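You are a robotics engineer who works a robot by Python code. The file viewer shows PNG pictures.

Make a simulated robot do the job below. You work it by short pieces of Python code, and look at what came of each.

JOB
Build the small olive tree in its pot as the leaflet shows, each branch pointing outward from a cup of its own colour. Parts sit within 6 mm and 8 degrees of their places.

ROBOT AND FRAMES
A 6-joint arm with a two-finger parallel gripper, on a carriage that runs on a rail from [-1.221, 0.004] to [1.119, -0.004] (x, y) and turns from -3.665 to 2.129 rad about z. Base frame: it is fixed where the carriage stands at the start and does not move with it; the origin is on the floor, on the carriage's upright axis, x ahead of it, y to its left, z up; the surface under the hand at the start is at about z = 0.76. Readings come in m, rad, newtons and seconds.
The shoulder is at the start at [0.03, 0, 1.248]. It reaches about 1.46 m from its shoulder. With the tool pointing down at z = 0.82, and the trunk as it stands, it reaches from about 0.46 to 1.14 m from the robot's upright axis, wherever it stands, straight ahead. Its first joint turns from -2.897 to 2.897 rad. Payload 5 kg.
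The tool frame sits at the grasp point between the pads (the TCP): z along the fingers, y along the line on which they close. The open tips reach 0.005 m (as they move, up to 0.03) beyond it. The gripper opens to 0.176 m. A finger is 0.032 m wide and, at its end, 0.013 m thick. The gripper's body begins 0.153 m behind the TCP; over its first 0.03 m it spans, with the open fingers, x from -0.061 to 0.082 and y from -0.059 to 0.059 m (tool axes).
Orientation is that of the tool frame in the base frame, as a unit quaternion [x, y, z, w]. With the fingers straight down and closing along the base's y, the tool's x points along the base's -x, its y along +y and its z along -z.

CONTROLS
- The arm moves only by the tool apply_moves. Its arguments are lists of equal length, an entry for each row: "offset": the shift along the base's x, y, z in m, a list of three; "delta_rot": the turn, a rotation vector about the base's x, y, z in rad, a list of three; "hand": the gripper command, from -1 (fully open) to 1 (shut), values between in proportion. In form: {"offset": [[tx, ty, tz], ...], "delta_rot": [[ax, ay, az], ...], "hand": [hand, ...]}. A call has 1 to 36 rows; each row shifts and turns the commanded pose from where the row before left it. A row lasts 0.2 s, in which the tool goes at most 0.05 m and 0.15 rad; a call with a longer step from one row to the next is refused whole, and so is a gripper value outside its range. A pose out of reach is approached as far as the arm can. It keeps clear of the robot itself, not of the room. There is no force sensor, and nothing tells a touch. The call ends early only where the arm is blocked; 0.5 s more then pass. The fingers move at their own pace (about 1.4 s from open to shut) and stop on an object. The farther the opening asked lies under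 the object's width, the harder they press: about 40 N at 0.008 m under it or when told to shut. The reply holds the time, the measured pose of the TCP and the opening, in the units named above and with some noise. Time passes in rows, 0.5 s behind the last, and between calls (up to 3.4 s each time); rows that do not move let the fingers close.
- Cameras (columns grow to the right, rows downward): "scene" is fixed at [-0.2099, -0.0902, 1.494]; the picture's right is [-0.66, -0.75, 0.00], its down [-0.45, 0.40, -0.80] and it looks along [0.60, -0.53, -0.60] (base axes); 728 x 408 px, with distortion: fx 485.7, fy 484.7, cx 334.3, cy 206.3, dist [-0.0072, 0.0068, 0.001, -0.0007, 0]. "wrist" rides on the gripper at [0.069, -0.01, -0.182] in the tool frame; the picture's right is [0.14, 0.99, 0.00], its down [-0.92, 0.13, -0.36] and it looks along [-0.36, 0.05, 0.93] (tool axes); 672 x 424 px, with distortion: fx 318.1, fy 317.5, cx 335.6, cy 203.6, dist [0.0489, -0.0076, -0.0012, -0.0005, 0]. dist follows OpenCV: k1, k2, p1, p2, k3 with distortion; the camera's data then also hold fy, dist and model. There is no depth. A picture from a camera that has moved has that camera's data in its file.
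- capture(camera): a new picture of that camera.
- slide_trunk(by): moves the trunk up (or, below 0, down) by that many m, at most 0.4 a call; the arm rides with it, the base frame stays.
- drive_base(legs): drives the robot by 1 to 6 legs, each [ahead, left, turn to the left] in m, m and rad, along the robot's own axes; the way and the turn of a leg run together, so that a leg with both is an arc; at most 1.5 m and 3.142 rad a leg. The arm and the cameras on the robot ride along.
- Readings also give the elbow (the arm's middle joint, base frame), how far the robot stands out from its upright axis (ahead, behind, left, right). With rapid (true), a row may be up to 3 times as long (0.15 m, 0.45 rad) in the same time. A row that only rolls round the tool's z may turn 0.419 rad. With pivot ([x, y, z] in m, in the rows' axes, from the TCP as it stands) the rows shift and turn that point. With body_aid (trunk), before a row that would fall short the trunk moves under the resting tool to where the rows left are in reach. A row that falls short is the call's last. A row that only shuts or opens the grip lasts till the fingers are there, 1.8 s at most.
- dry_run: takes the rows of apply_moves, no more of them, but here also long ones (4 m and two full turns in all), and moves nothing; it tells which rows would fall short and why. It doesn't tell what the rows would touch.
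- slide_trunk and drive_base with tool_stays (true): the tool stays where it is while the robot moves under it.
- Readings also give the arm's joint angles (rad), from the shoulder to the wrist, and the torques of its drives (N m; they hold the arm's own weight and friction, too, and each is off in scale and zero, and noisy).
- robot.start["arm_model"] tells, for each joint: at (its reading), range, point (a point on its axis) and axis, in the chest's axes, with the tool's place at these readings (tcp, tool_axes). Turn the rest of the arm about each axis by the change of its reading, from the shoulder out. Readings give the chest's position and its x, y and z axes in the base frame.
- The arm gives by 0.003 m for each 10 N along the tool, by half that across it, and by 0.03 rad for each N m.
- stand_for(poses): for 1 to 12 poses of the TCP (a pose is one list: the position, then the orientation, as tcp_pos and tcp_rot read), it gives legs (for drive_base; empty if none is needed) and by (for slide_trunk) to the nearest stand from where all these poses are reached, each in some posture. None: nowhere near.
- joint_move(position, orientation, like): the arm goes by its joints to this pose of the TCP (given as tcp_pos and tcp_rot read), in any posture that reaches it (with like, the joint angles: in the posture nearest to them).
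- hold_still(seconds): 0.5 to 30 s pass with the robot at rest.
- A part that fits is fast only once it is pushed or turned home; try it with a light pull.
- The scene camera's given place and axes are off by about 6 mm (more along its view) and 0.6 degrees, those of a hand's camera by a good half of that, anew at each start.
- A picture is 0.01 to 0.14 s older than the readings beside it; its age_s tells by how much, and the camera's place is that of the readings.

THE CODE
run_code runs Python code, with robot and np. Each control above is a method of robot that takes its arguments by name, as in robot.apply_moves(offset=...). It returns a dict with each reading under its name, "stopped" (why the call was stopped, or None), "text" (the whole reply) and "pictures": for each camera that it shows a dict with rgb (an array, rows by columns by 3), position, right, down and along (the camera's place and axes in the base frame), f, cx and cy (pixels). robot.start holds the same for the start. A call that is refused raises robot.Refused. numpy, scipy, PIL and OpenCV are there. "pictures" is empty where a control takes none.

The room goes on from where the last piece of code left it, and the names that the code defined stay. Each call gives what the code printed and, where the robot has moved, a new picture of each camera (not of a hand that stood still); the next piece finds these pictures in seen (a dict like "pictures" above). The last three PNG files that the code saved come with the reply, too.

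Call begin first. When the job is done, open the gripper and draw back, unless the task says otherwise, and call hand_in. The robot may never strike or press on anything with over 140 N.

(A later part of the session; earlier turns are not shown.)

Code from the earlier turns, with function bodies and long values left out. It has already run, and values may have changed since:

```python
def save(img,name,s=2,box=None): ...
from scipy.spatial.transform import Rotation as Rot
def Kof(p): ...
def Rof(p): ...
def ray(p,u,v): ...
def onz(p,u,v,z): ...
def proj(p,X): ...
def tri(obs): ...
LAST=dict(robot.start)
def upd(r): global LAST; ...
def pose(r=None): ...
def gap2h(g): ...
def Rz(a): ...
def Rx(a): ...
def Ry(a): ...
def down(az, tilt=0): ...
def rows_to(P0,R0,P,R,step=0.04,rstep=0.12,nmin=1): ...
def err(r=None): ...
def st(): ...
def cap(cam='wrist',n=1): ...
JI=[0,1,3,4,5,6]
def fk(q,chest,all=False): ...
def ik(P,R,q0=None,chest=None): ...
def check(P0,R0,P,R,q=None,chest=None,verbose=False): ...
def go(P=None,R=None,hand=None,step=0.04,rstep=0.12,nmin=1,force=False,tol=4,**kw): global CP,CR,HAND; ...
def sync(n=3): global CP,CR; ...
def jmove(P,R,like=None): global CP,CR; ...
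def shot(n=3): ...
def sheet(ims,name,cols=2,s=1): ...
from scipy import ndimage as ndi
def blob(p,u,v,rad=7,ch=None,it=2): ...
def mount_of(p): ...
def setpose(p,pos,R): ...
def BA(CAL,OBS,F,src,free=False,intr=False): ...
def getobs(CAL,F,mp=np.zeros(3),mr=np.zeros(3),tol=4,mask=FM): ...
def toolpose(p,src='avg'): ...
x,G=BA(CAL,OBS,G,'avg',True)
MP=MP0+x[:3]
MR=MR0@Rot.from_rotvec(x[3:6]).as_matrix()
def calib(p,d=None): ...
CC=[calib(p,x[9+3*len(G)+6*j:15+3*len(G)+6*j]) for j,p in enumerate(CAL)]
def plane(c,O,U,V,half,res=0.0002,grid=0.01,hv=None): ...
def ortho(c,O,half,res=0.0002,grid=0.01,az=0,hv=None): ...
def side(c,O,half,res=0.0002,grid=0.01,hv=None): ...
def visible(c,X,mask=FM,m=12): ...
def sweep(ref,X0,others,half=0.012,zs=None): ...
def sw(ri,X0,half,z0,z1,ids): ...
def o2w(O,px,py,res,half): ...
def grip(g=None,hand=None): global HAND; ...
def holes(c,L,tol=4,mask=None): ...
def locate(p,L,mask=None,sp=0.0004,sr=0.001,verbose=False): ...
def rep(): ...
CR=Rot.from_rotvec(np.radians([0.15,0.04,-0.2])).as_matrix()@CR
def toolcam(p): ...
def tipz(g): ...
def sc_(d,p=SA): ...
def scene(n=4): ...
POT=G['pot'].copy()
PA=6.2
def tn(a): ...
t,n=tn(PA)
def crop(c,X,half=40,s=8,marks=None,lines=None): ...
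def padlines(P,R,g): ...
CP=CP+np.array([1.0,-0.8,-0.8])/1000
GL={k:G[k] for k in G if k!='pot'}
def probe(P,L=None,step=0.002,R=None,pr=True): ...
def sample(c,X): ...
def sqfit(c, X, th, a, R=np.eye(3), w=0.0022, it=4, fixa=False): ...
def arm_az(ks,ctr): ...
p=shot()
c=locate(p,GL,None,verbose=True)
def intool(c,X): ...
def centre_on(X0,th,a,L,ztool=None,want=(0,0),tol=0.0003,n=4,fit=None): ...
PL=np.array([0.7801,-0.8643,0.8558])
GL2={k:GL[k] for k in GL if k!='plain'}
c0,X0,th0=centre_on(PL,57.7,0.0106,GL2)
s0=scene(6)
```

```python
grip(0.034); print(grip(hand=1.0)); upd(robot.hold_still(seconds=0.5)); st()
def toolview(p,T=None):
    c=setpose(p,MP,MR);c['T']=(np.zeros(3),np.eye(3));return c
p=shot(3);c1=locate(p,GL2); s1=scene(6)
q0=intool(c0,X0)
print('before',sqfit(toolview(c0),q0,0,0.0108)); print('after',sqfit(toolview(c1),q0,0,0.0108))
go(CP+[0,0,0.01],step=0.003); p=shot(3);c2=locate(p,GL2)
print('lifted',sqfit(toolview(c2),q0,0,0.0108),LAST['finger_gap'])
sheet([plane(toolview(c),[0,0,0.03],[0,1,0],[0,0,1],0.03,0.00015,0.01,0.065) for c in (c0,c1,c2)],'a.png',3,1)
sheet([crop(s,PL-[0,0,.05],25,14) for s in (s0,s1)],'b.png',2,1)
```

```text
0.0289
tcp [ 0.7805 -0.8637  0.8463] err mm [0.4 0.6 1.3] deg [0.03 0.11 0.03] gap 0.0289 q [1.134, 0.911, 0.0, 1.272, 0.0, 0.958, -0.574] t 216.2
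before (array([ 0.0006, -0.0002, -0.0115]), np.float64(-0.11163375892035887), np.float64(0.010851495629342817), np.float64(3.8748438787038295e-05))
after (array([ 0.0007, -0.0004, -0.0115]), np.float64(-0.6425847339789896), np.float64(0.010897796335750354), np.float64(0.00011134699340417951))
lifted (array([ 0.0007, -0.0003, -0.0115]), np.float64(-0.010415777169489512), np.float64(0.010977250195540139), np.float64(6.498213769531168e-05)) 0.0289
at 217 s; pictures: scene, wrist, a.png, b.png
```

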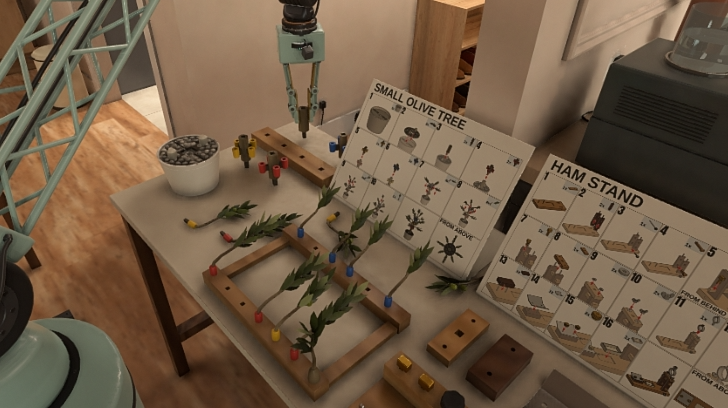

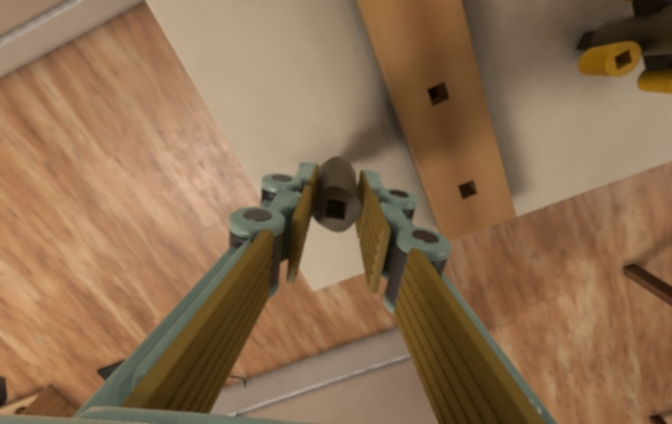

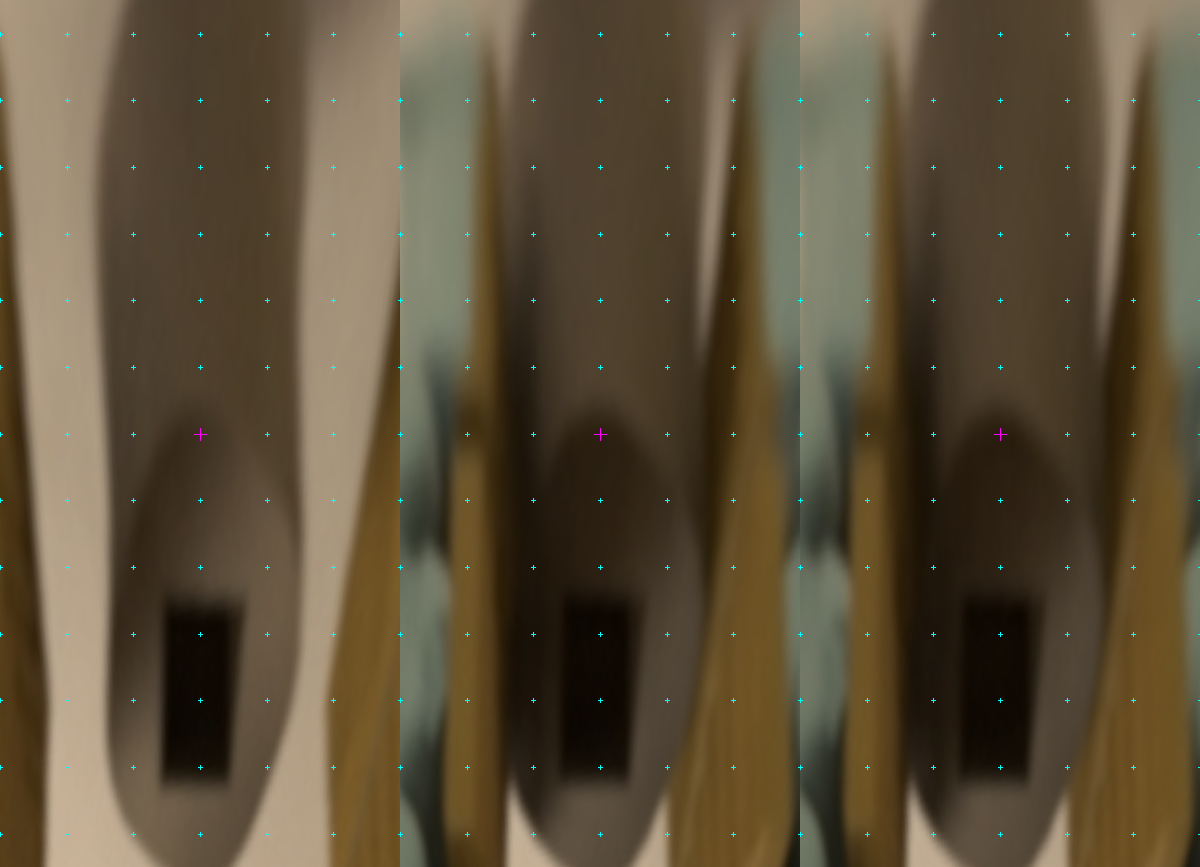

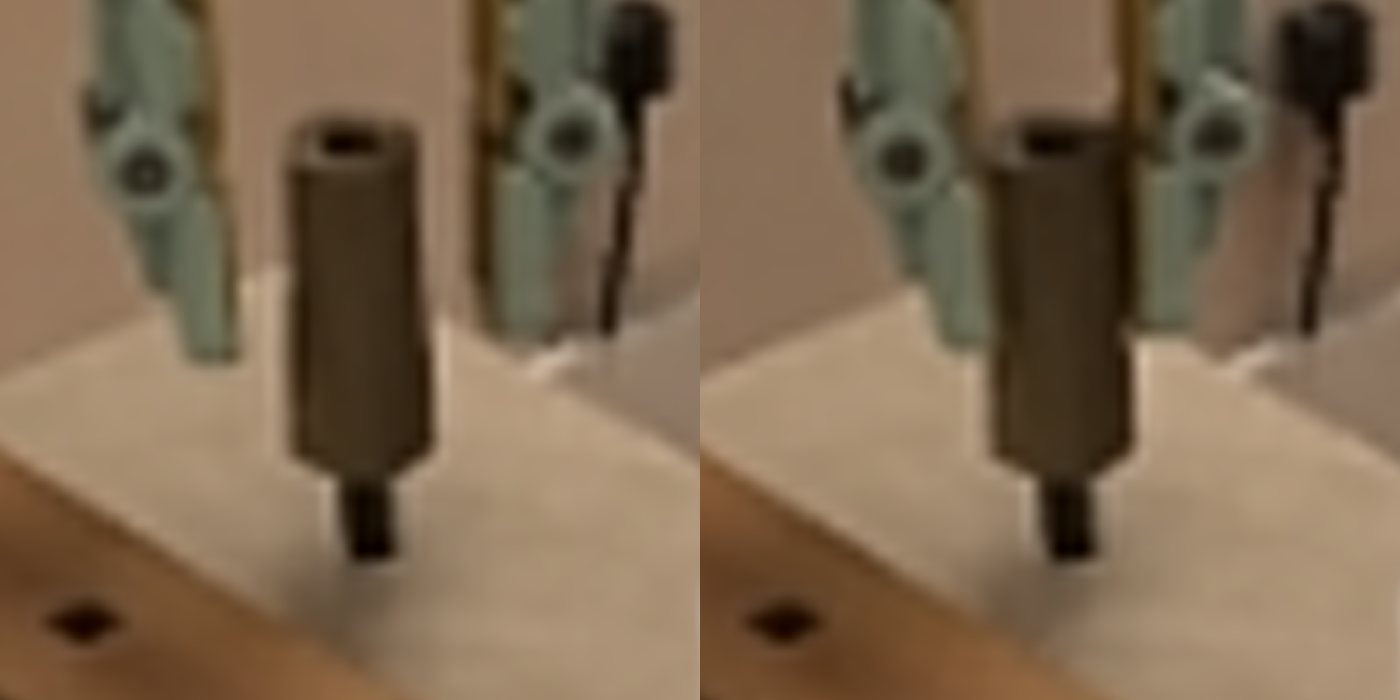

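```python
TIP=np.array([0.0006,-0.0002,0.0843])
go([CP[0],CP[1],0.99],step=0.03)
AZ=96.15
go([POT[0],POT[1]-0.03,0.99],down(AZ))
go([POT[0],POT[1]-0.03,0.975],step=0.01); upd(robot.hold_still(seconds=0.5)); st()
p=shot();c=locate(p,GL2,verbose=True);print(c['T'][0]-CP)
print(sqfit(c,POT,6.15,0.0108),POT); print(sqfit(toolview(c),q0,0,0.0108))
save(ortho(c,POT,0.08,0.0002,az=PA),'a.png',1)
```

```text
tcp [ 0.7996 -0.5438  0.9764] err mm [0.7 0.3 1.4] deg [0.08 0.09 0.5 ] gap 0.0289 q [0.911, 0.456, 0.0, 1.913, -0.002, 0.775, 0.545] t 222.5
locate 11 res 0.22 [ 0.11 -0.01  0.03] [ 0.01 -0.03 -0.01]
[ 0.0004 -0.0003  0.0009]
(array([ 0.7989, -0.5142,  0.8496]), np.float64(6.742892835056984), np.float64(0.010821759701114153), np.float64(0.0001868699000576969)) [ 0.7989 -0.5141  0.8496]
(array([ 0.0006, -0.0002, -0.0115]), np.float64(0.3802267958998553), np.float64(0.010758987830180042), np.float64(4.318188990447117e-05))
at 222 s; pictures: scene, wrist, a.png
```

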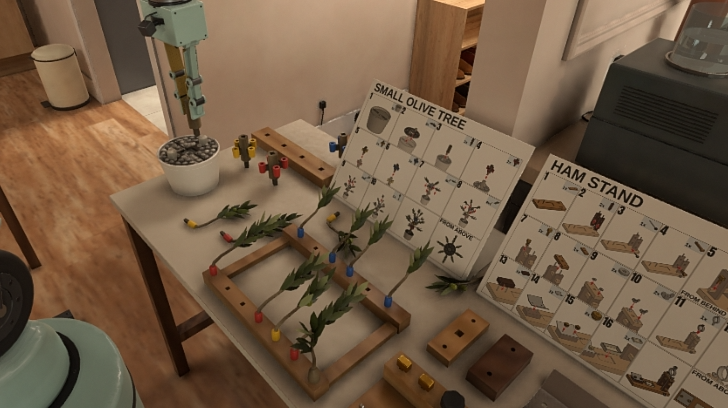

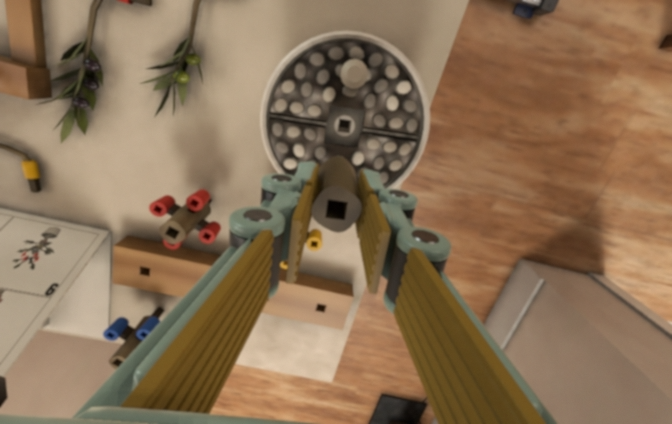

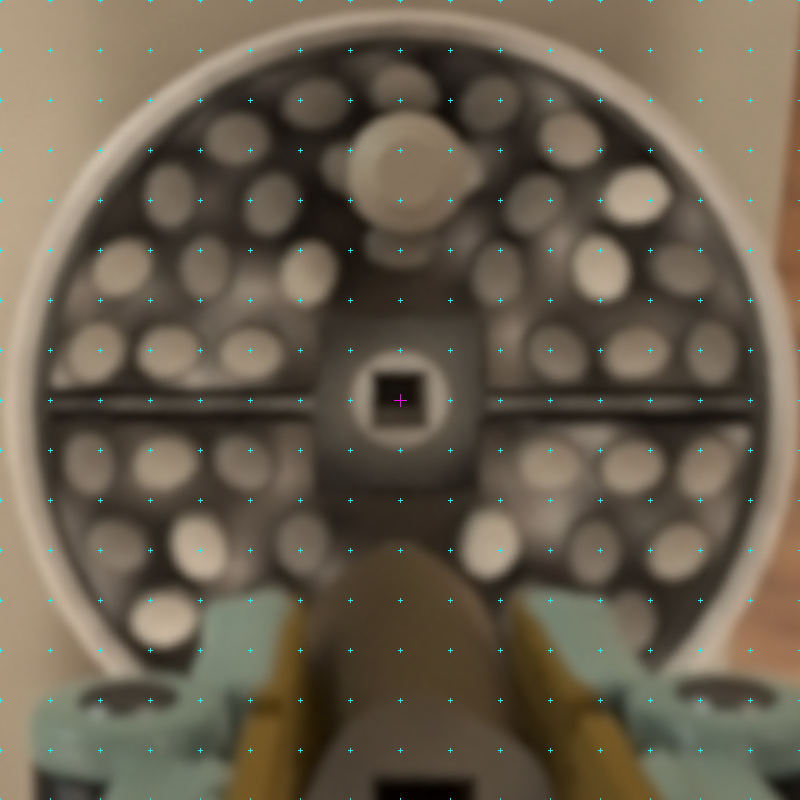

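```python
def tippos(c,tip): return c['T'][0]+c['T'][1]@tip
def servo(tip,target,L,tol=0.00025,n=5,gain=0.8,loc=None):
    for i in range(n):
        p=shot(2);c=(loc or locate)(p,L); d=np.array(target)-tippos(c,tip)
        print(' servo d',(d*1000).round(2),'a',np.degrees(Rot.from_matrix(c['T'][1]@CR.T).as_rotvec()).round(2))
        if np.linalg.norm(d[:2])<tol and abs(d[2])<0.001 or i==n-1: return c
        go(CP+d*gain,tol=6)
def feed(tip,hole,L,depths,lim=2.5,step=0.002):
    # lower the tip to the given depths (mm) under the hole's mouth; stop when the arm lags by more than lim mm
    p=shot(1);c=locate(p,L); off=tippos(c,tip)[2]-CP[2]; base=CP.copy()
    for d in depths:
        go([base[0],base[1],hole[2]-d/1000-off],step=step,tol=14); p=shot(1);c=locate(p,L); q=(tippos(c,tip)-hole)*1000
        lag=q[2]+d
        print('ask %.1f tip %s lag %.1f'%(d,q.round(1),lag),'a',np.degrees(Rot.from_matrix(c['T'][1]@CR.T).as_rotvec()).round(2),'tq',np.array(LAST['joint torques'])[JI],LAST['finger_gap'])
        if lag>lim: break
    return c
CR=Rz(0.3)@CR
R=down(AZ-0.2)
go(POT+[0,0,0.04]-R@TIP,R,step=0.015)
go(POT+[0,0,0.004]-R@TIP,R,step=0.01)
c=servo(TIP,POT+[0,0,0.004],GL2)
c=feed(TIP,POT,GL2,[-1,1,3,5,8,11,14,16,18,20,22])
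save(crop(scene(),POT+[0,0,.03],40,10),'a.png',1)
```

```text
servo d [-0.33  0.74 -0.69] a [0.02 0.07 0.13]
 servo d [0.17 0.19 0.26] a [0.02 0.06 0.13]
ask -1.0 tip [-0.3 -0.1  0.8] lag -0.2 a [0.05 0.08 0.15] tq [ -2.54 -48.13 -21.15   0.4   -0.54  -0.15] 0.0289
ask 1.0 tip [-0.   0.3 -1.3] lag -0.3 a [0.06 0.12 0.15] tq [ -2.24 -48.13 -20.97  -0.09  -0.59  -0.11] 0.0289
ask 3.0 tip [ 0.   0.3 -3.8] lag -0.8 a [0.04 0.07 0.14] tq [ -2.48 -48.51 -22.49   0.24  -0.71  -0.21] 0.0289
ask 5.0 tip [ 0.1  0.2 -5.4] lag -0.4 a [0.05 0.09 0.11] tq [  0.14 -47.69 -22.06   0.27  -0.51  -0.34] 0.0289
ask 8.0 tip [ 0.2  0.3 -8. ] lag 0.0 a [0.1 0.1 0.1] tq [ -1.31 -49.52 -21.48   0.33  -0.47  -0.25] 0.0289
ask 11.0 tip [  0.2   0.4 -10.5] lag 0.5 a [0.08 0.13 0.11] tq [ -2.42 -45.47 -21.71   0.2   -0.65  -0.36] 0.0289
ask 14.0 tip [  0.1   0.5 -13.7] lag 0.3 a [0.06 0.11 0.1 ] tq [ -1.58 -50.4  -21.64   0.13  -0.53  -0.34] 0.0289
ask 16.0 tip [  0.1   0.5 -16.7] lag -0.7 a [0.09 0.09 0.12] tq [ -2.9  -47.96 -20.73  -0.02  -0.33  -0.09] 0.0289
ask 18.0 tip [ -0.    0.4 -18.1] lag -0.1 a [0.05 0.1  0.11] tq [ -2.73 -48.32 -21.1    0.51  -0.64  -0.44] 0.0289
ask 20.0 tip [  0.1   0.4 -20.1] lag -0.1 a [0.07 0.06 0.12] tq [ -1.76 -49.94 -19.98   0.63  -0.37  -0.2 ] 0.0289
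ask 22.0 tip [  0.1   0.3 -22.2] lag -0.2 a [0.07 0.07 0.1 ] tq [ -1.09 -49.95 -19.52   0.51  -0.59  -0.43] 0.0289
at 233 s; pictures: scene, wrist, a.png
```

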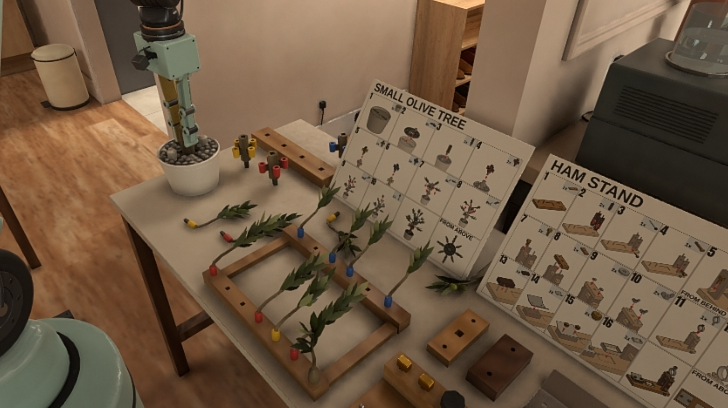

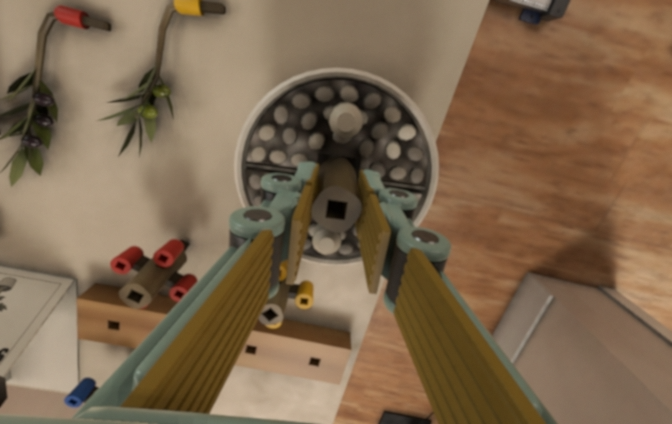

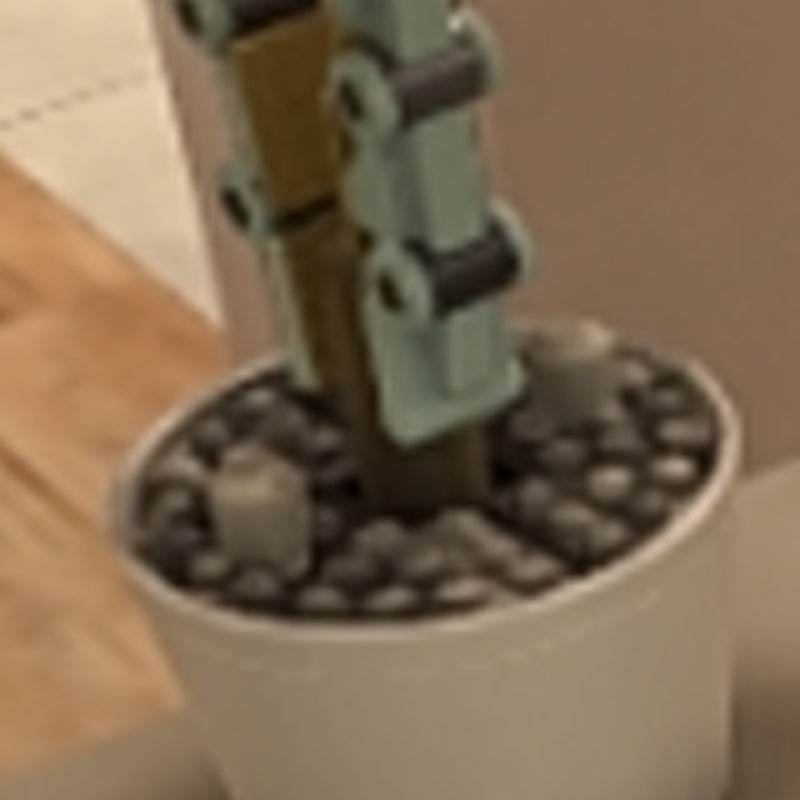

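```python
c=feed(TIP,POT,GL2,[24,26,28,30,32,34],lim=5.5)
print(sqfit(toolview(c),q0,0,0.0108))
```

```text
ask 24.0 tip [  0.    0.4 -23.5] lag 0.5 a [0.09 0.09 0.11] tq [ -2.39 -49.97 -19.12   0.36  -0.52  -0.26] 0.0289
ask 26.0 tip [  0.    0.3 -24.6] lag 1.4 a [0.02 0.05 0.12] tq [ -1.09 -47.83 -19.41  -0.02  -0.91  -0.18] 0.0289
ask 28.0 tip [  0.1   0.3 -24.6] lag 3.4 a [0.01 0.04 0.11] tq [ -0.75 -44.16 -16.27   0.23  -1.26  -0.31] 0.0289
ask 30.0 tip [  0.    0.3 -24.6] lag 5.4 a [0.02 0.04 0.12] tq [ -2.14 -40.6  -15.73   0.36  -1.27  -0.39] 0.0289
ask 32.0 tip [  0.1   0.3 -24.7] lag 7.3 a [0.02 0.04 0.12] tq [ -0.85 -38.78 -13.96   0.29  -1.6   -0.33] 0.0289
(array([ 0.0006, -0.0002, -0.0115]), np.float64(0.42268613170348107), np.float64(0.010758212134839375), np.float64(4.6366863912145546e-05))
at 235 s; pictures: scene, wrist
```

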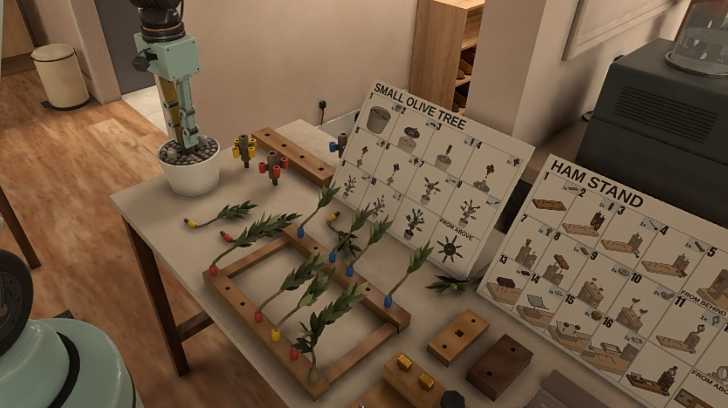

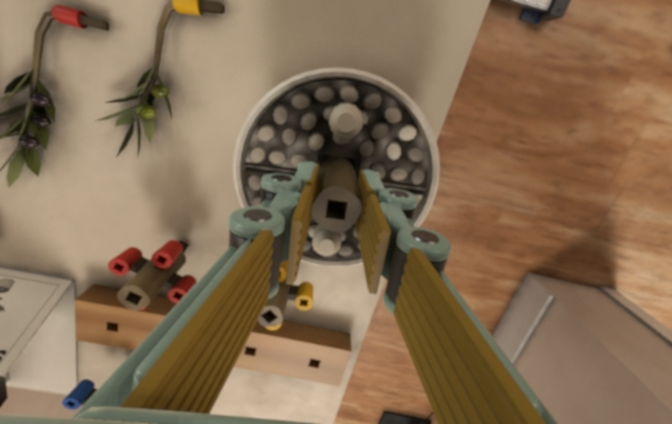

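```python
def pulltest(tip,hole,L,lagmm,ups=(0,1.5,3)):
    base=CP+[0,0,lagmm/1000]; cs=[]
    for u in ups:
        go(base+[0,0,u/1000],step=0.002,tol=14); p=shot(2);c=locate(p,L); cs.append(c); q=(tippos(c,tip)-hole)*1000
        print('pull %.1f tip %s'%(u,q.round(1)),'tq',np.array(LAST['joint torques'])[JI],LAST['finger_gap'])
    go(base,step=0.002,tol=14); return cs
cs=pulltest(TIP,POT,GL2,7.3,(0,1.5,3,4))
sheet([ortho(c,POT+[0,0,0.011],0.08,0.0002,az=PA) for c in (cs[0],cs[-1])],'a.png',2,1)
```

```text
pull 0.0 tip [  0.1   0.3 -24.6] tq [ -0.56 -49.66 -21.35   0.26  -0.48  -0.5 ] 0.0289
pull 1.5 tip [  0.    0.3 -23.4] tq [ -2.97 -49.18 -22.65   0.22  -0.47  -0.16] 0.0289
pull 3.0 tip [  0.1   0.4 -21.9] tq [ -1.27 -49.56 -21.43  -0.02  -0.72  -0.32] 0.0289
pull 4.0 tip [ -0.1   0.4 -20.6] tq [ -1.38 -47.82 -20.35   0.51  -0.51  -0.29] 0.0289
at 239 s; pictures: scene, wrist, a.png
```

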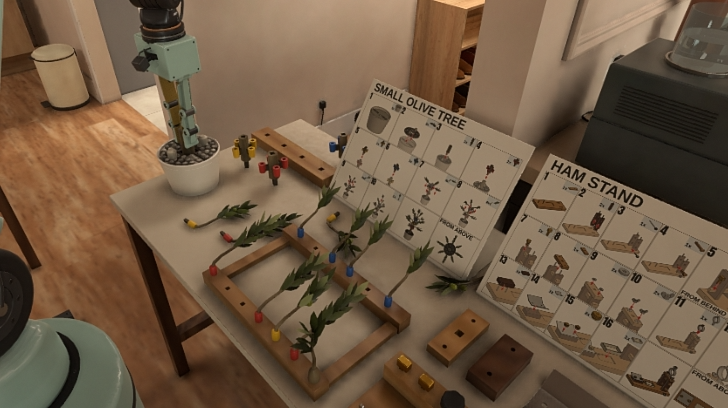

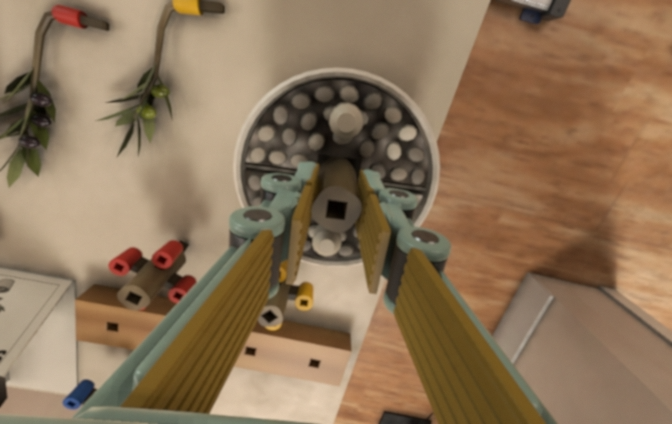

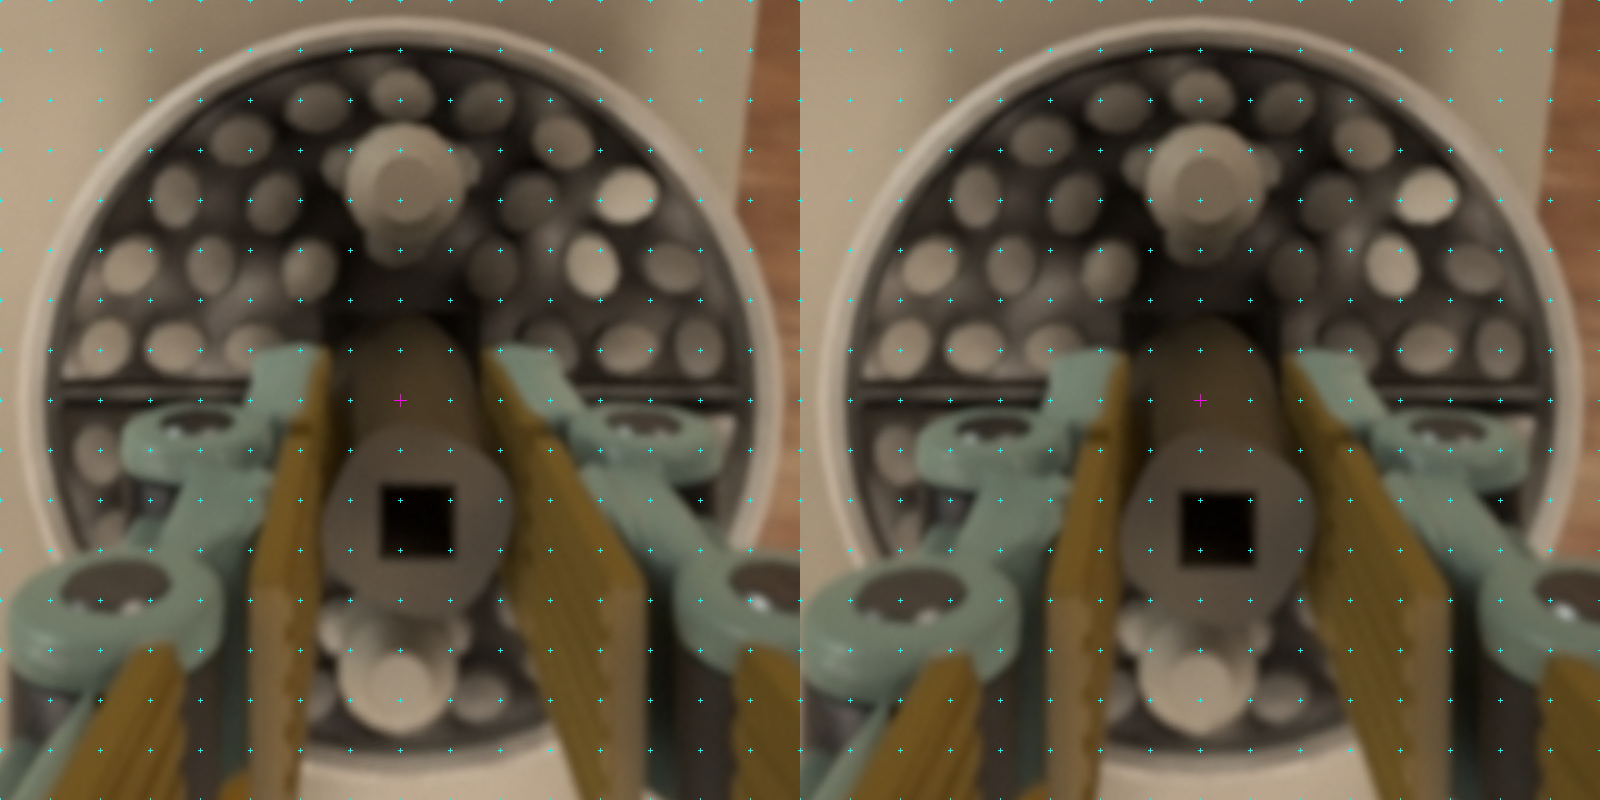

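```python
c=feed(TIP,POT,GL2,[28,31,33,35,37],lim=11)
print(sqfit(toolview(c),q0,0,0.0108))
lag=(tippos(c,TIP)[2]-(CP+CR@TIP)[2])*1000; print(lag)
cs=pulltest(TIP,POT,GL2,lag-0.3,(0,1.5,3))
```

```text
ask 28.0 tip [  0.    0.4 -24.5] lag 3.5 a [0.03 0.06 0.1 ] tq [ -3.43 -43.6  -18.16   0.43  -1.22  -0.23] 0.0289
ask 31.0 tip [  0.    0.3 -24.6] lag 6.4 a [0.03 0.04 0.1 ] tq [ -2.56 -40.78 -14.89   0.25  -1.19  -0.2 ] 0.0289
ask 33.0 tip [  0.    0.3 -24.6] lag 8.4 a [0.03 0.05 0.11] tq [ -2.32 -36.7  -13.39   0.44  -1.52  -0.4 ] 0.0289
ask 35.0 tip [  0.    0.3 -24.6] lag 10.4 a [0.04 0.04 0.12] tq [ -0.76 -33.63 -13.96   0.37  -2.    -0.43] 0.0289
ask 37.0 tip [  0.    0.3 -24.6] lag 12.4 a [0.03 0.03 0.13] tq [ -2.96 -30.3  -10.85   0.09  -2.2    0.04] 0.0289
(array([ 0.0006, -0.0002, -0.0115]), np.float64(0.36038184076577573), np.float64(0.010747389068792714), np.float64(5.178029527168673e-05))
12.720939008301958
pull 0.0 tip [  0.    0.3 -24.3] tq [ -2.78 -50.14 -21.61   0.2   -0.58  -0.22] 0.0292
pull 1.5 tip [  0.1   0.2 -23. ] tq [ -1.43 -50.73 -21.13   0.33  -0.54  -0.38] 0.0292
pull 3.0 tip [  0.    0.2 -21.3] tq [ -2.9  -49.72 -21.09   0.47  -0.46  -0.18] 0.0292
at 245 s; pictures: scene, wrist
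```

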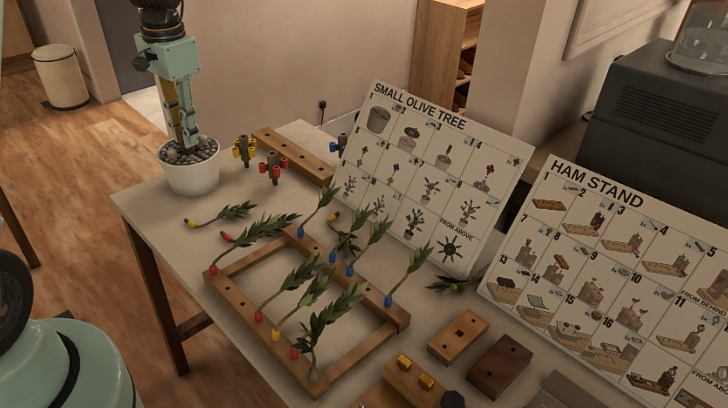

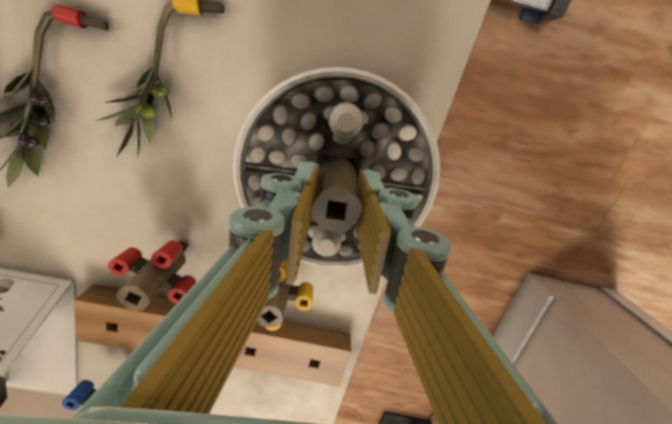

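```python
go(CP-[0,0,0.001],tol=8)
grip(0.05); go(CP+[0,0,0.06],step=0.015)
TOP=np.array([POT[0],POT[1],0.9208])
p=shot();c=locate(p,GL2,verbose=True);r1=sqfit(c,TOP,6.15,0.0108);print(r1)
go(CP+[0,0,0.0],down(186))
p=shot();c2=locate(p,GL2,verbose=True);r2=sqfit(c2,TOP,6.15,0.0108);print(r2)
X,e=tri([(c,*proj(c,r1[0])[0]),(c2,*proj(c2,r2[0])[0])]);print(X,e)
RH=np.array([0.6538,-0.6644,0.8553])
go([RH[0],RH[1],0.97],down(115))
go([RH[0],RH[1],0.90],down(115),step=0.02); st()
p=shot();c=locate(p,GL2,verbose=True);print(c['T'][0]-CP,sqfit(c,RH,-20,0.0108))
```

```text
locate 10 res 0.08 [-0.43  0.16 -0.61] [-0.03 -0.05 -0.02]
(array([ 0.7991, -0.5139,  0.9208]), np.float64(4.886448260179047), np.float64(0.010451212069020008), np.float64(5.21503812199457e-05))
locate 7 res 0.08 [0.52 0.29 0.1 ] [ 0.    0.03 -0.01]
(array([ 0.7989, -0.5139,  0.9208]), np.float64(5.383012051905201), np.float64(0.010571606667066268), np.float64(7.290996681273598e-05))
[ 0.7991 -0.514   0.9204] [array([-0.0952, -0.0981]), array([-0.0936,  0.1002])]
tcp [ 0.6543 -0.6642  0.9016] err mm [0.5 0.2 1.6] deg [ 0.1  -0.06  0.07] gap 0.0496 q [1.18, 0.571, 0.0, 1.897, 0.003, 0.674, -0.051] t 254.3
locate 11 res 0.27 [-0.56 -0.5  -0.69] [-0.02 -0.04  0.14]
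[-0.0005 -0.0002  0.0001] (array([ 0.654 , -0.6646,  0.8553]), np.float64(-20.22940690772487), np.float64(0.01070259016671065), np.float64(6.339587566522811e-05))
at 254 s; pictures: scene, wrist
```

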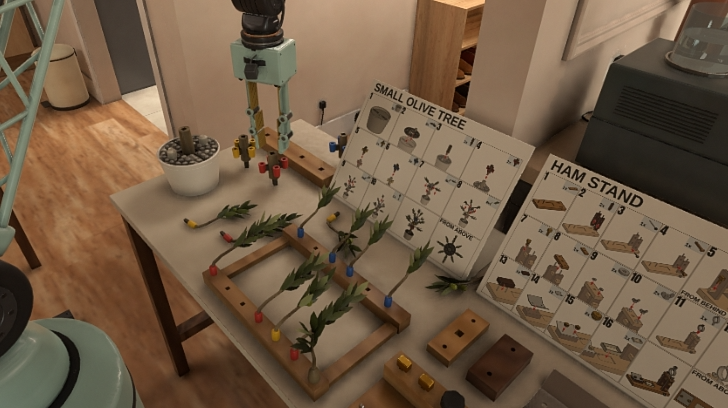

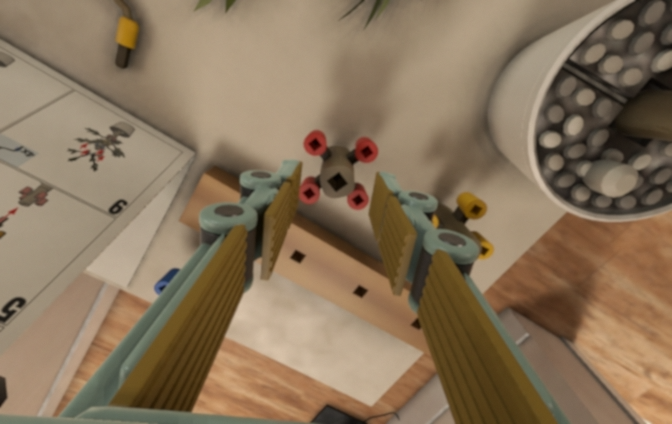

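```python
def pick_hub(X,th,az,L,g=0.046):
    grip(g)
    go([X[0],X[1],0.90],down(az),step=0.02)
    go([X[0],X[1],0.864],step=0.008)
    c0,X0,th0=centre_on(X,th,0.0108,L)
    q0=intool(c0,X0); tq=(az-th+45)%90-45; f0=sqfit(toolview(c0),q0,tq,0.0108)
    s0=scene(4)
    grip(0.034); print(grip(hand=1.0)); upd(robot.hold_still(seconds=0.5))
    c1=locate(shot(3),L); f1=sqfit(toolview(c1),q0,tq,0.0108); s1=scene(4)
    go(CP+[0,0,0.01],step=0.003); c2=locate(shot(3),L); f2=sqfit(toolview(c2),q0,tq,0.0108)
    for f in (f0,f1,f2): print((f[0]*1000).round(2),round(f[1],2),round(f[2],4))
    tip=intool(c0,X0-[0,0,X0[2]-0.76]); print('tip',tip*1000,LAST['finger_gap'])
    sheet([crop(c,c['T'][0]+[0,0,-0.02],70,4) for c in (c0,c1,c2)],'a.png',3,1)
    sheet([crop(s,X-[0,0,.05],28,10) for s in (s0,s1)],'b.png',2,1)
    return tip,f0,f2,c0,c2
GL3={k:GL2[k] for k in GL2 if k[0]!='r'}
TIP,f0,f2,c0,c2=pick_hub(RH,-20,160,GL3)
```

```text
hole [ 0.654  -0.6643  0.8553] th -20.80 a 0.0109 rms 0.00007 in tool mm [0.34 0.77 9.14] e [ 0.3 -0.8  0.4] [ 0.17 -0.1  -0.2 ]
hole [ 0.654  -0.6644  0.8553] th -20.09 a 0.0109 rms 0.00007 in tool mm [-0.65  0.27  9.58] e [-0.5 -0.7  0.9] [ 0.07 -0.12 -0.21]
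0.0263
[-0.65  0.27  9.58] -0.14 0.0109
[-0.61 -0.47  9.58] -0.63 0.011
[-0.62 -0.45  9.58] -0.58 0.0111
tip [ -0.507    0.0864 104.876 ] 0.0263
at 262 s; pictures: scene, wrist, a.png, b.png
```

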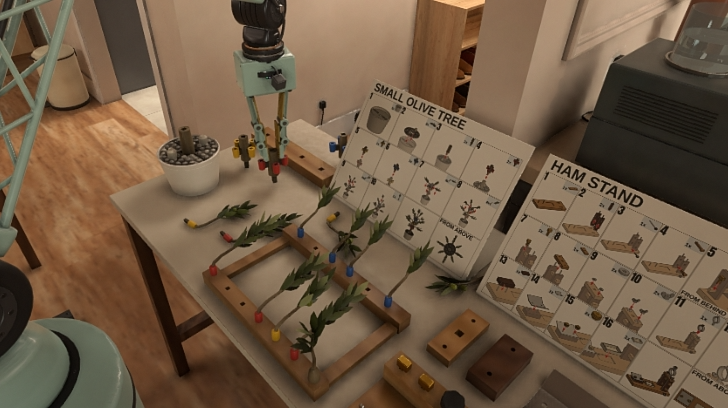

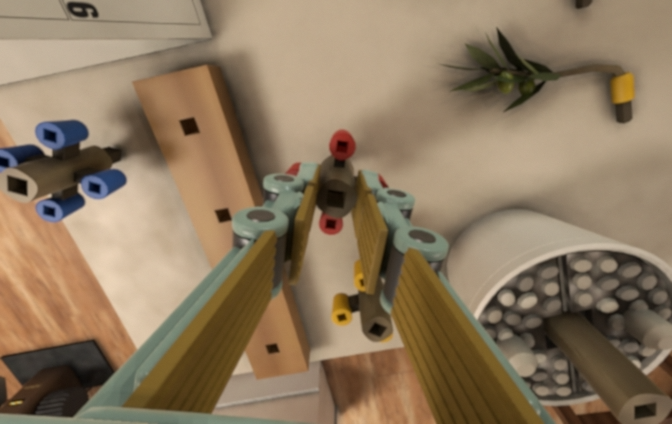

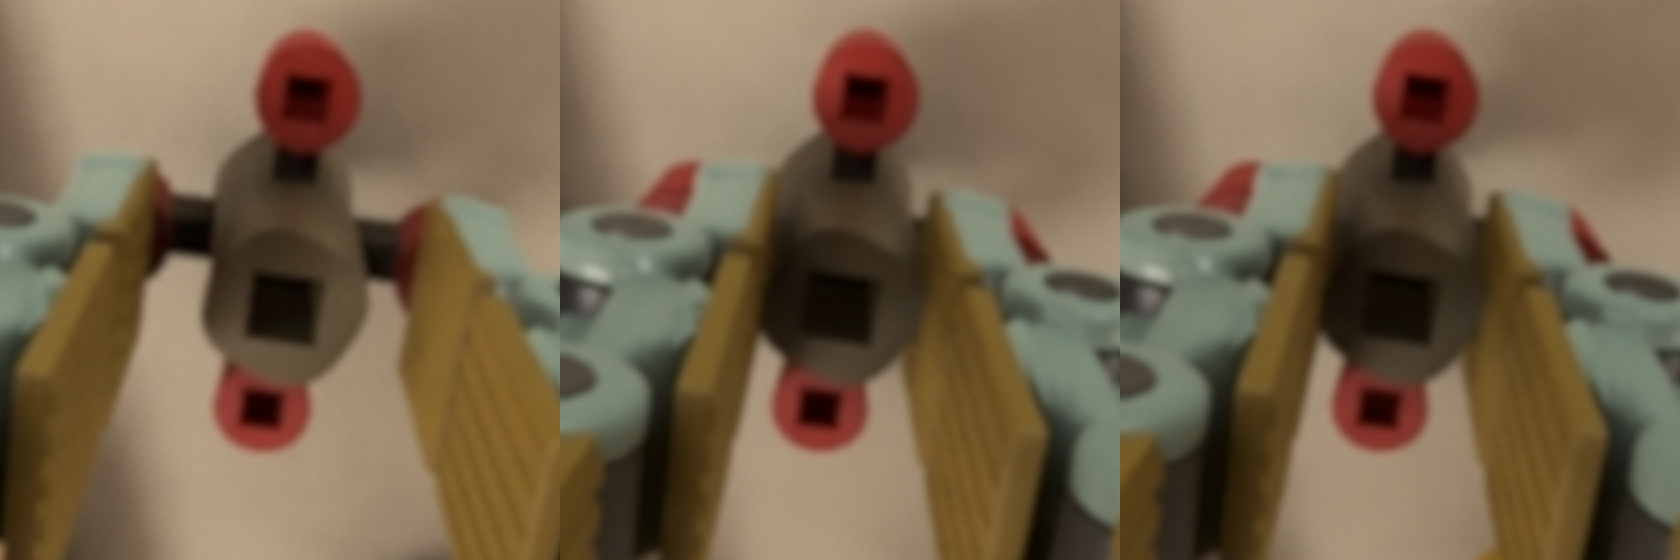

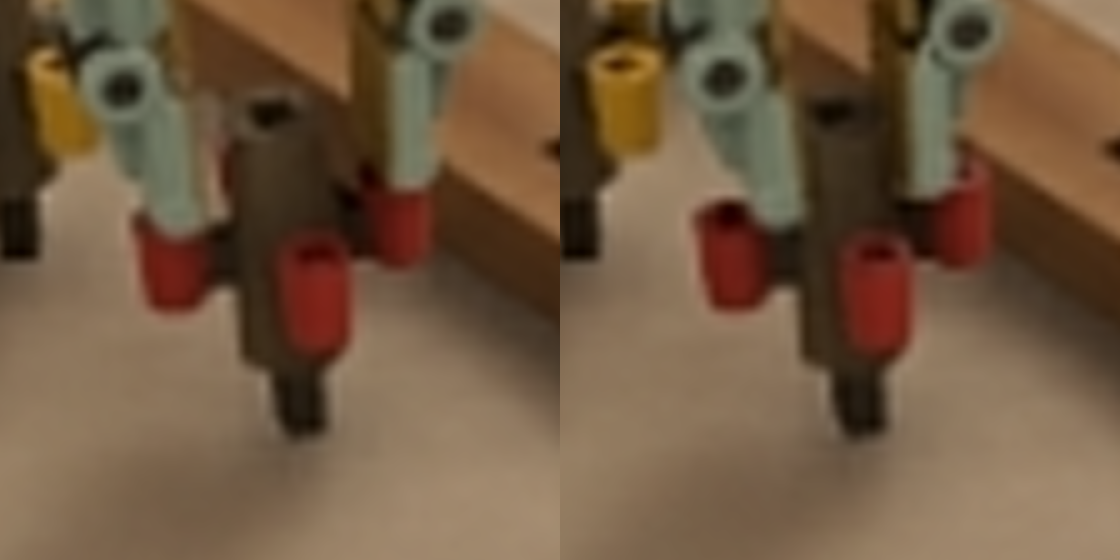

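```python
def inhand(c0,c2,f0,f2,tip,armth=0):
    dy=[];dx=[]
    for s in (1,-1):
        q=f0[0]+[s*0.0289,0,0.0238]
        a=sqfit(toolview(c0),q,0,0.0075,w=0.0016);b=sqfit(toolview(c2),q,0,0.0075,w=0.0016)
        print((a[0]*1000).round(2),(b[0]*1000).round(2),round(a[2],4),round(a[1],1),round(b[1],1)); dy.append(b[0][1]-a[0][1]);dx.append(b[0][0]-a[0][0])
    dt=f2[0]-f0[0]; print('top shift',dt*1000,'cup shift',np.mean(dx)*1000,np.mean(dy)*1000,'yaw',np.degrees((dy[0]-dy[1])/0.0578))
    return dt,np.mean(dy)
dt,dy=inhand(c0,c2,f0,f2,TIP)
```

```text
[28.34  0.06 33.38] [28.35 -0.28 33.38] 0.0072 -0.9 0.3
[-29.58   0.24  33.38] [-29.57  -0.21  33.38] 0.007 -0.1 0.0
top shift [ 0.0313 -0.7165  0.    ] cup shift 0.014990054413726445 -0.39245150825676606 yaw 0.10991345511783573
at 262 s; pictures: none, as the robot has not moved
```

```python
def place_hub(TIP,TOP,th,az,L,first=(-1,1,3,5,9,13,17,21,24,26,28,30)):
    R=down(az)
    zs=TOP[2]+TIP[2]+0.035
    go([CP[0],CP[1],zs],step=0.03)
    P=TOP+[0,0,0.035]-R@TIP
    go(P-R[:,0]*0.05,R,step=0.03)
    go(P-R[:,0]*0.05-[0,0,0.02],R,step=0.01)
    p=shot(3);c=locate(p,L,verbose=True);f=sqfit(c,TOP,th,0.0108);print('hole',f,'was',TOP)
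    assert np.linalg.norm(f[0]-TOP)<0.0015
    H=(f[0]+TOP)/2
    go(H+[0,0,0.015]-R@TIP,step=0.015);go(H+[0,0,0.004]-R@TIP,step=0.006)
    servo(TIP,H+[0,0,0.004],L)
    return feed(TIP,H,L,first),H
TIP[1]+=0.0001
TOP=np.array([0.7991,-0.514,0.9206])
c,H=place_hub(TIP,TOP,5.8,95.8,GL3)
save(crop(scene(),TOP+[0,0,.03],40,10),'a.png',1)
```

```text
locate 6 res 0.04 [-0.16 -0.22  0.07] [-0.01  0.   -0.02]
hole (array([ 0.7992, -0.5142,  0.9206]), np.float64(5.469145435877448), np.float64(0.010174364603549224), np.float64(7.391169212454132e-05)) was [ 0.7991 -0.514   0.9206]
 servo d [-0.52  2.08 -0.78] a [-0.19 -0.14 -0.27]
 servo d [-0.1  -0.22 -0.52] a [-0.23 -0.17 -0.22]
ask -1.0 tip [0.3 0.3 0.1] lag -0.9 a [-0.12 -0.12 -0.26] tq [ -2.08 -46.34 -24.81   0.27  -0.52  -0.32] 0.0263
ask 1.0 tip [ 0.4  0.3 -2.2] lag -1.2 a [-0.21 -0.11 -0.3 ] tq [ -1.66 -45.15 -25.45   0.25  -0.42  -0.12] 0.0263
ask 3.0 tip [ 0.2  0.3 -4.1] lag -1.1 a [-0.21 -0.11 -0.3 ] tq [ -0.66 -45.4  -23.4    0.45  -0.54  -0.27] 0.0263
ask 5.0 tip [-0.4  0.4 -5.8] lag -0.8 a [-0.21 -0.2  -0.22] tq [ -0.43 -45.72 -24.58   0.34  -0.16  -0.43] 0.0263
ask 9.0 tip [-0.1  0.1 -9.4] lag -0.4 a [-0.19 -0.16 -0.25] tq [ -2.05 -46.24 -23.89   0.28  -0.32  -0.4 ] 0.0263
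ask 13.0 tip [ -0.4  -0.2 -14.1] lag -1.1 a [-0.2  -0.18 -0.21] tq [ -2.79 -45.6  -24.34   0.3   -0.67  -0.4 ] 0.0263
ask 17.0 tip [ -0.7   0.1 -17.7] lag -0.7 a [-0.22 -0.21 -0.18] tq [ -3.47 -45.63 -23.4    0.16  -0.49  -0.14] 0.0263
ask 21.0 tip [ -0.5   0.1 -21.2] lag -0.2 a [-0.2  -0.13 -0.2 ] tq [ -1.75 -45.91 -22.77   0.33  -0.5   -0.44] 0.0263
ask 24.0 tip [ -0.2  -0.5 -24.3] lag -0.3 a [-0.16 -0.14 -0.25] tq [ -1.34 -46.47 -25.15   0.36  -0.33  -0.18] 0.0263
ask 26.0 tip [ -0.7  -0.  -26.5] lag -0.5 a [-0.17 -0.13 -0.2 ] tq [ -1.83 -46.94 -23.67   0.35  -0.33  -0.19] 0.0263
ask 28.0 tip [ -0.4  -0.1 -26.6] lag 1.4 a [-0.19 -0.09 -0.24] tq [ -2.25 -42.41 -21.62   0.35  -0.76   0.04] 0.0263
ask 30.0 tip [ -0.8  -0.1 -26.7] lag 3.3 a [-0.18 -0.09 -0.19] tq [ -3.83 -42.7  -21.39   0.11  -0.49  -0.26] 0.0263
at 279 s; pictures: scene, wrist, a.png
```

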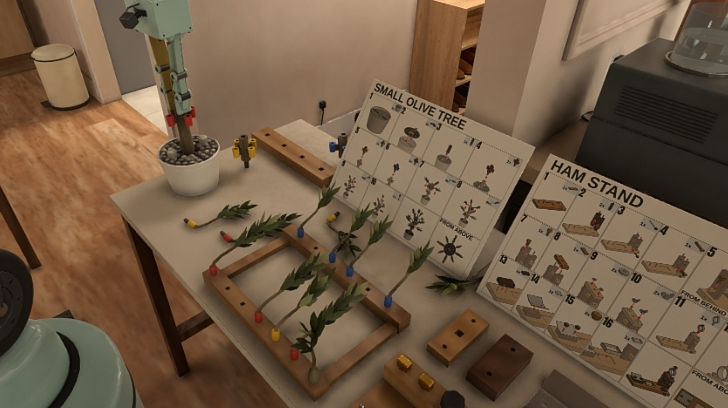

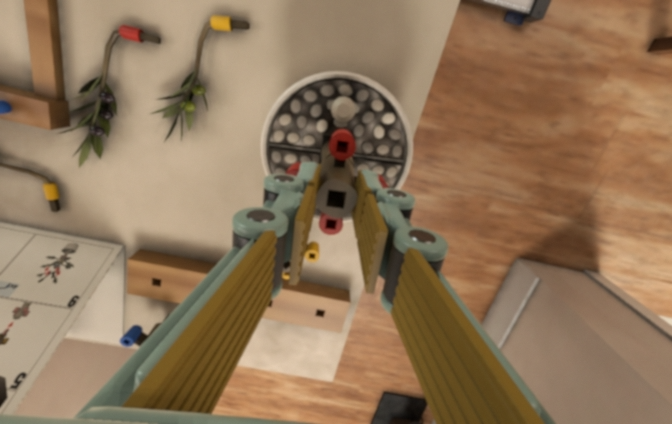

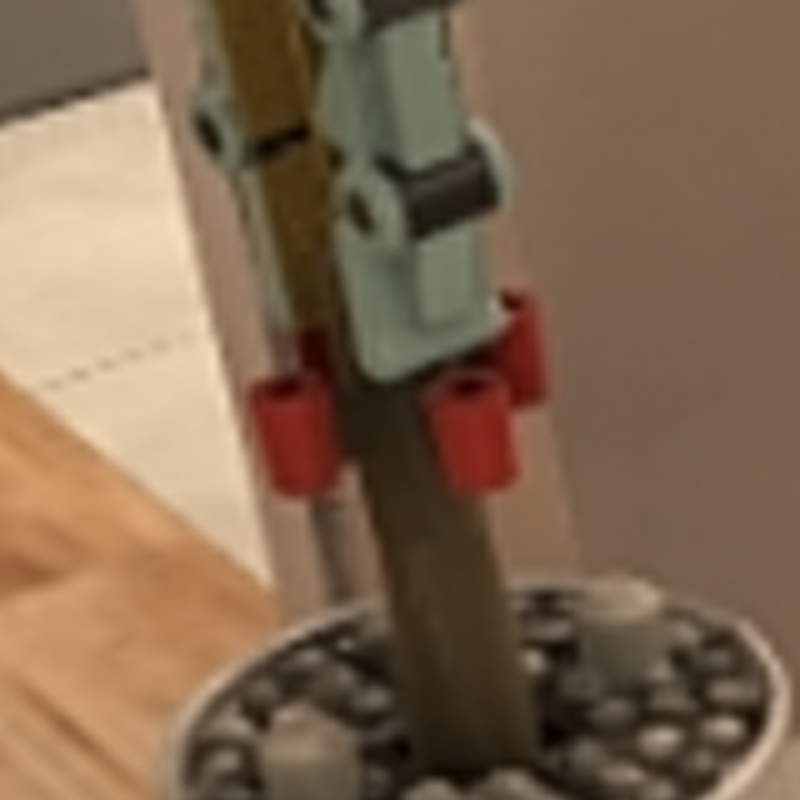

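```python
def hubpts(top,az,pre):
    d={pre+'T':np.array(top,float)}
    d={('top'+pre):np.array(top,float)}
    for i in range(4): d[pre+str(i)]=top+Rz(az+90*i)@np.array([0.0289,0,-0.0238])
    return d
def measure_hub(top,az,pre,L,views):
    cs=[]
    for P,R in views:
        go(P,R); p=shot(3); cs.append(locate(p,L,verbose=True))
    pts=hubpts(top,az,pre);out={}
    hs=[holes(c,pts,6) for c in cs]
    for k in pts:
        o=[(c,h[k][0],h[k][1]) for c,h in zip(cs,hs) if k in h]
        if len(o)>1: out[k],e=tri(o);print(k,out[k],len(o),np.abs(e).max().round(2))
    return out,cs
go(CP+[0,0,0.0025],tol=8)
grip(0.046); go(CP+[0,0,0.05],step=0.015); grip(0.09)
TOP=np.array([0.799,-0.514,0.990])
LB={k:G[k] for k in G if k[0] in 'buy'}
M,cs=measure_hub(TOP,6,'r',LB,[(TOP+[0,0,0.07],down(96)),(TOP+[0,0,0.07],down(186)),(TOP+[0,-0.03,0.07],down(140,15))])
YH=np.array([0.772,-0.6566,0.8554])
go([YH[0],YH[1],1.06],down(141))
GL4={k:G[k] for k in G if k[0] in 'bu'}
TIP,f0,f2,c0,c2=pick_hub(YH,50.9,140.9,GL4)
```

```text
locate 8 res 0.23 [-0.34  0.25  0.27] [ 0.01  0.04 -0.1 ]
locate 7 res 0.07 [0.24 0.06 0.1 ] [-0.03  0.   -0.03]
locate 8 res 0.07 [0.58 0.7  0.01] [ 0.05 -0.03 -0.04]
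topr [ 0.7991 -0.5141  0.9893] 3 0.24
r0 [ 0.8281 -0.5114  0.9653] 3 0.23
r1 [ 0.7964 -0.4853  0.9654] 3 0.24
r2 [ 0.7704 -0.5172  0.9652] 3 0.21
r3 [ 0.8019 -0.543   0.9659] 3 0.23
hole [ 0.7724 -0.6562  0.8554] th 50.15 a 0.0108 rms 0.00006 in tool mm [0.38 1.43 9.13] e [-0.2 -0.9  0.5] [-0.04  0.06  0.03]
hole [ 0.7724 -0.6563  0.8554] th 50.70 a 0.0109 rms 0.00007 in tool mm [0.24 0.28 9.26] e [-0.  -1.2  0.7] [-0.04  0.01  0.03]
0.0246
[0.24 0.28 9.26] 0.23 0.0109
[ 0.29 -0.41  9.26] 0.29 0.011
[ 0.28 -0.42  9.26] -0.17 0.011
tip [  0.2655   0.339  104.6571] 0.0246
at 296 s; pictures: scene, wrist, a.png, b.png
```

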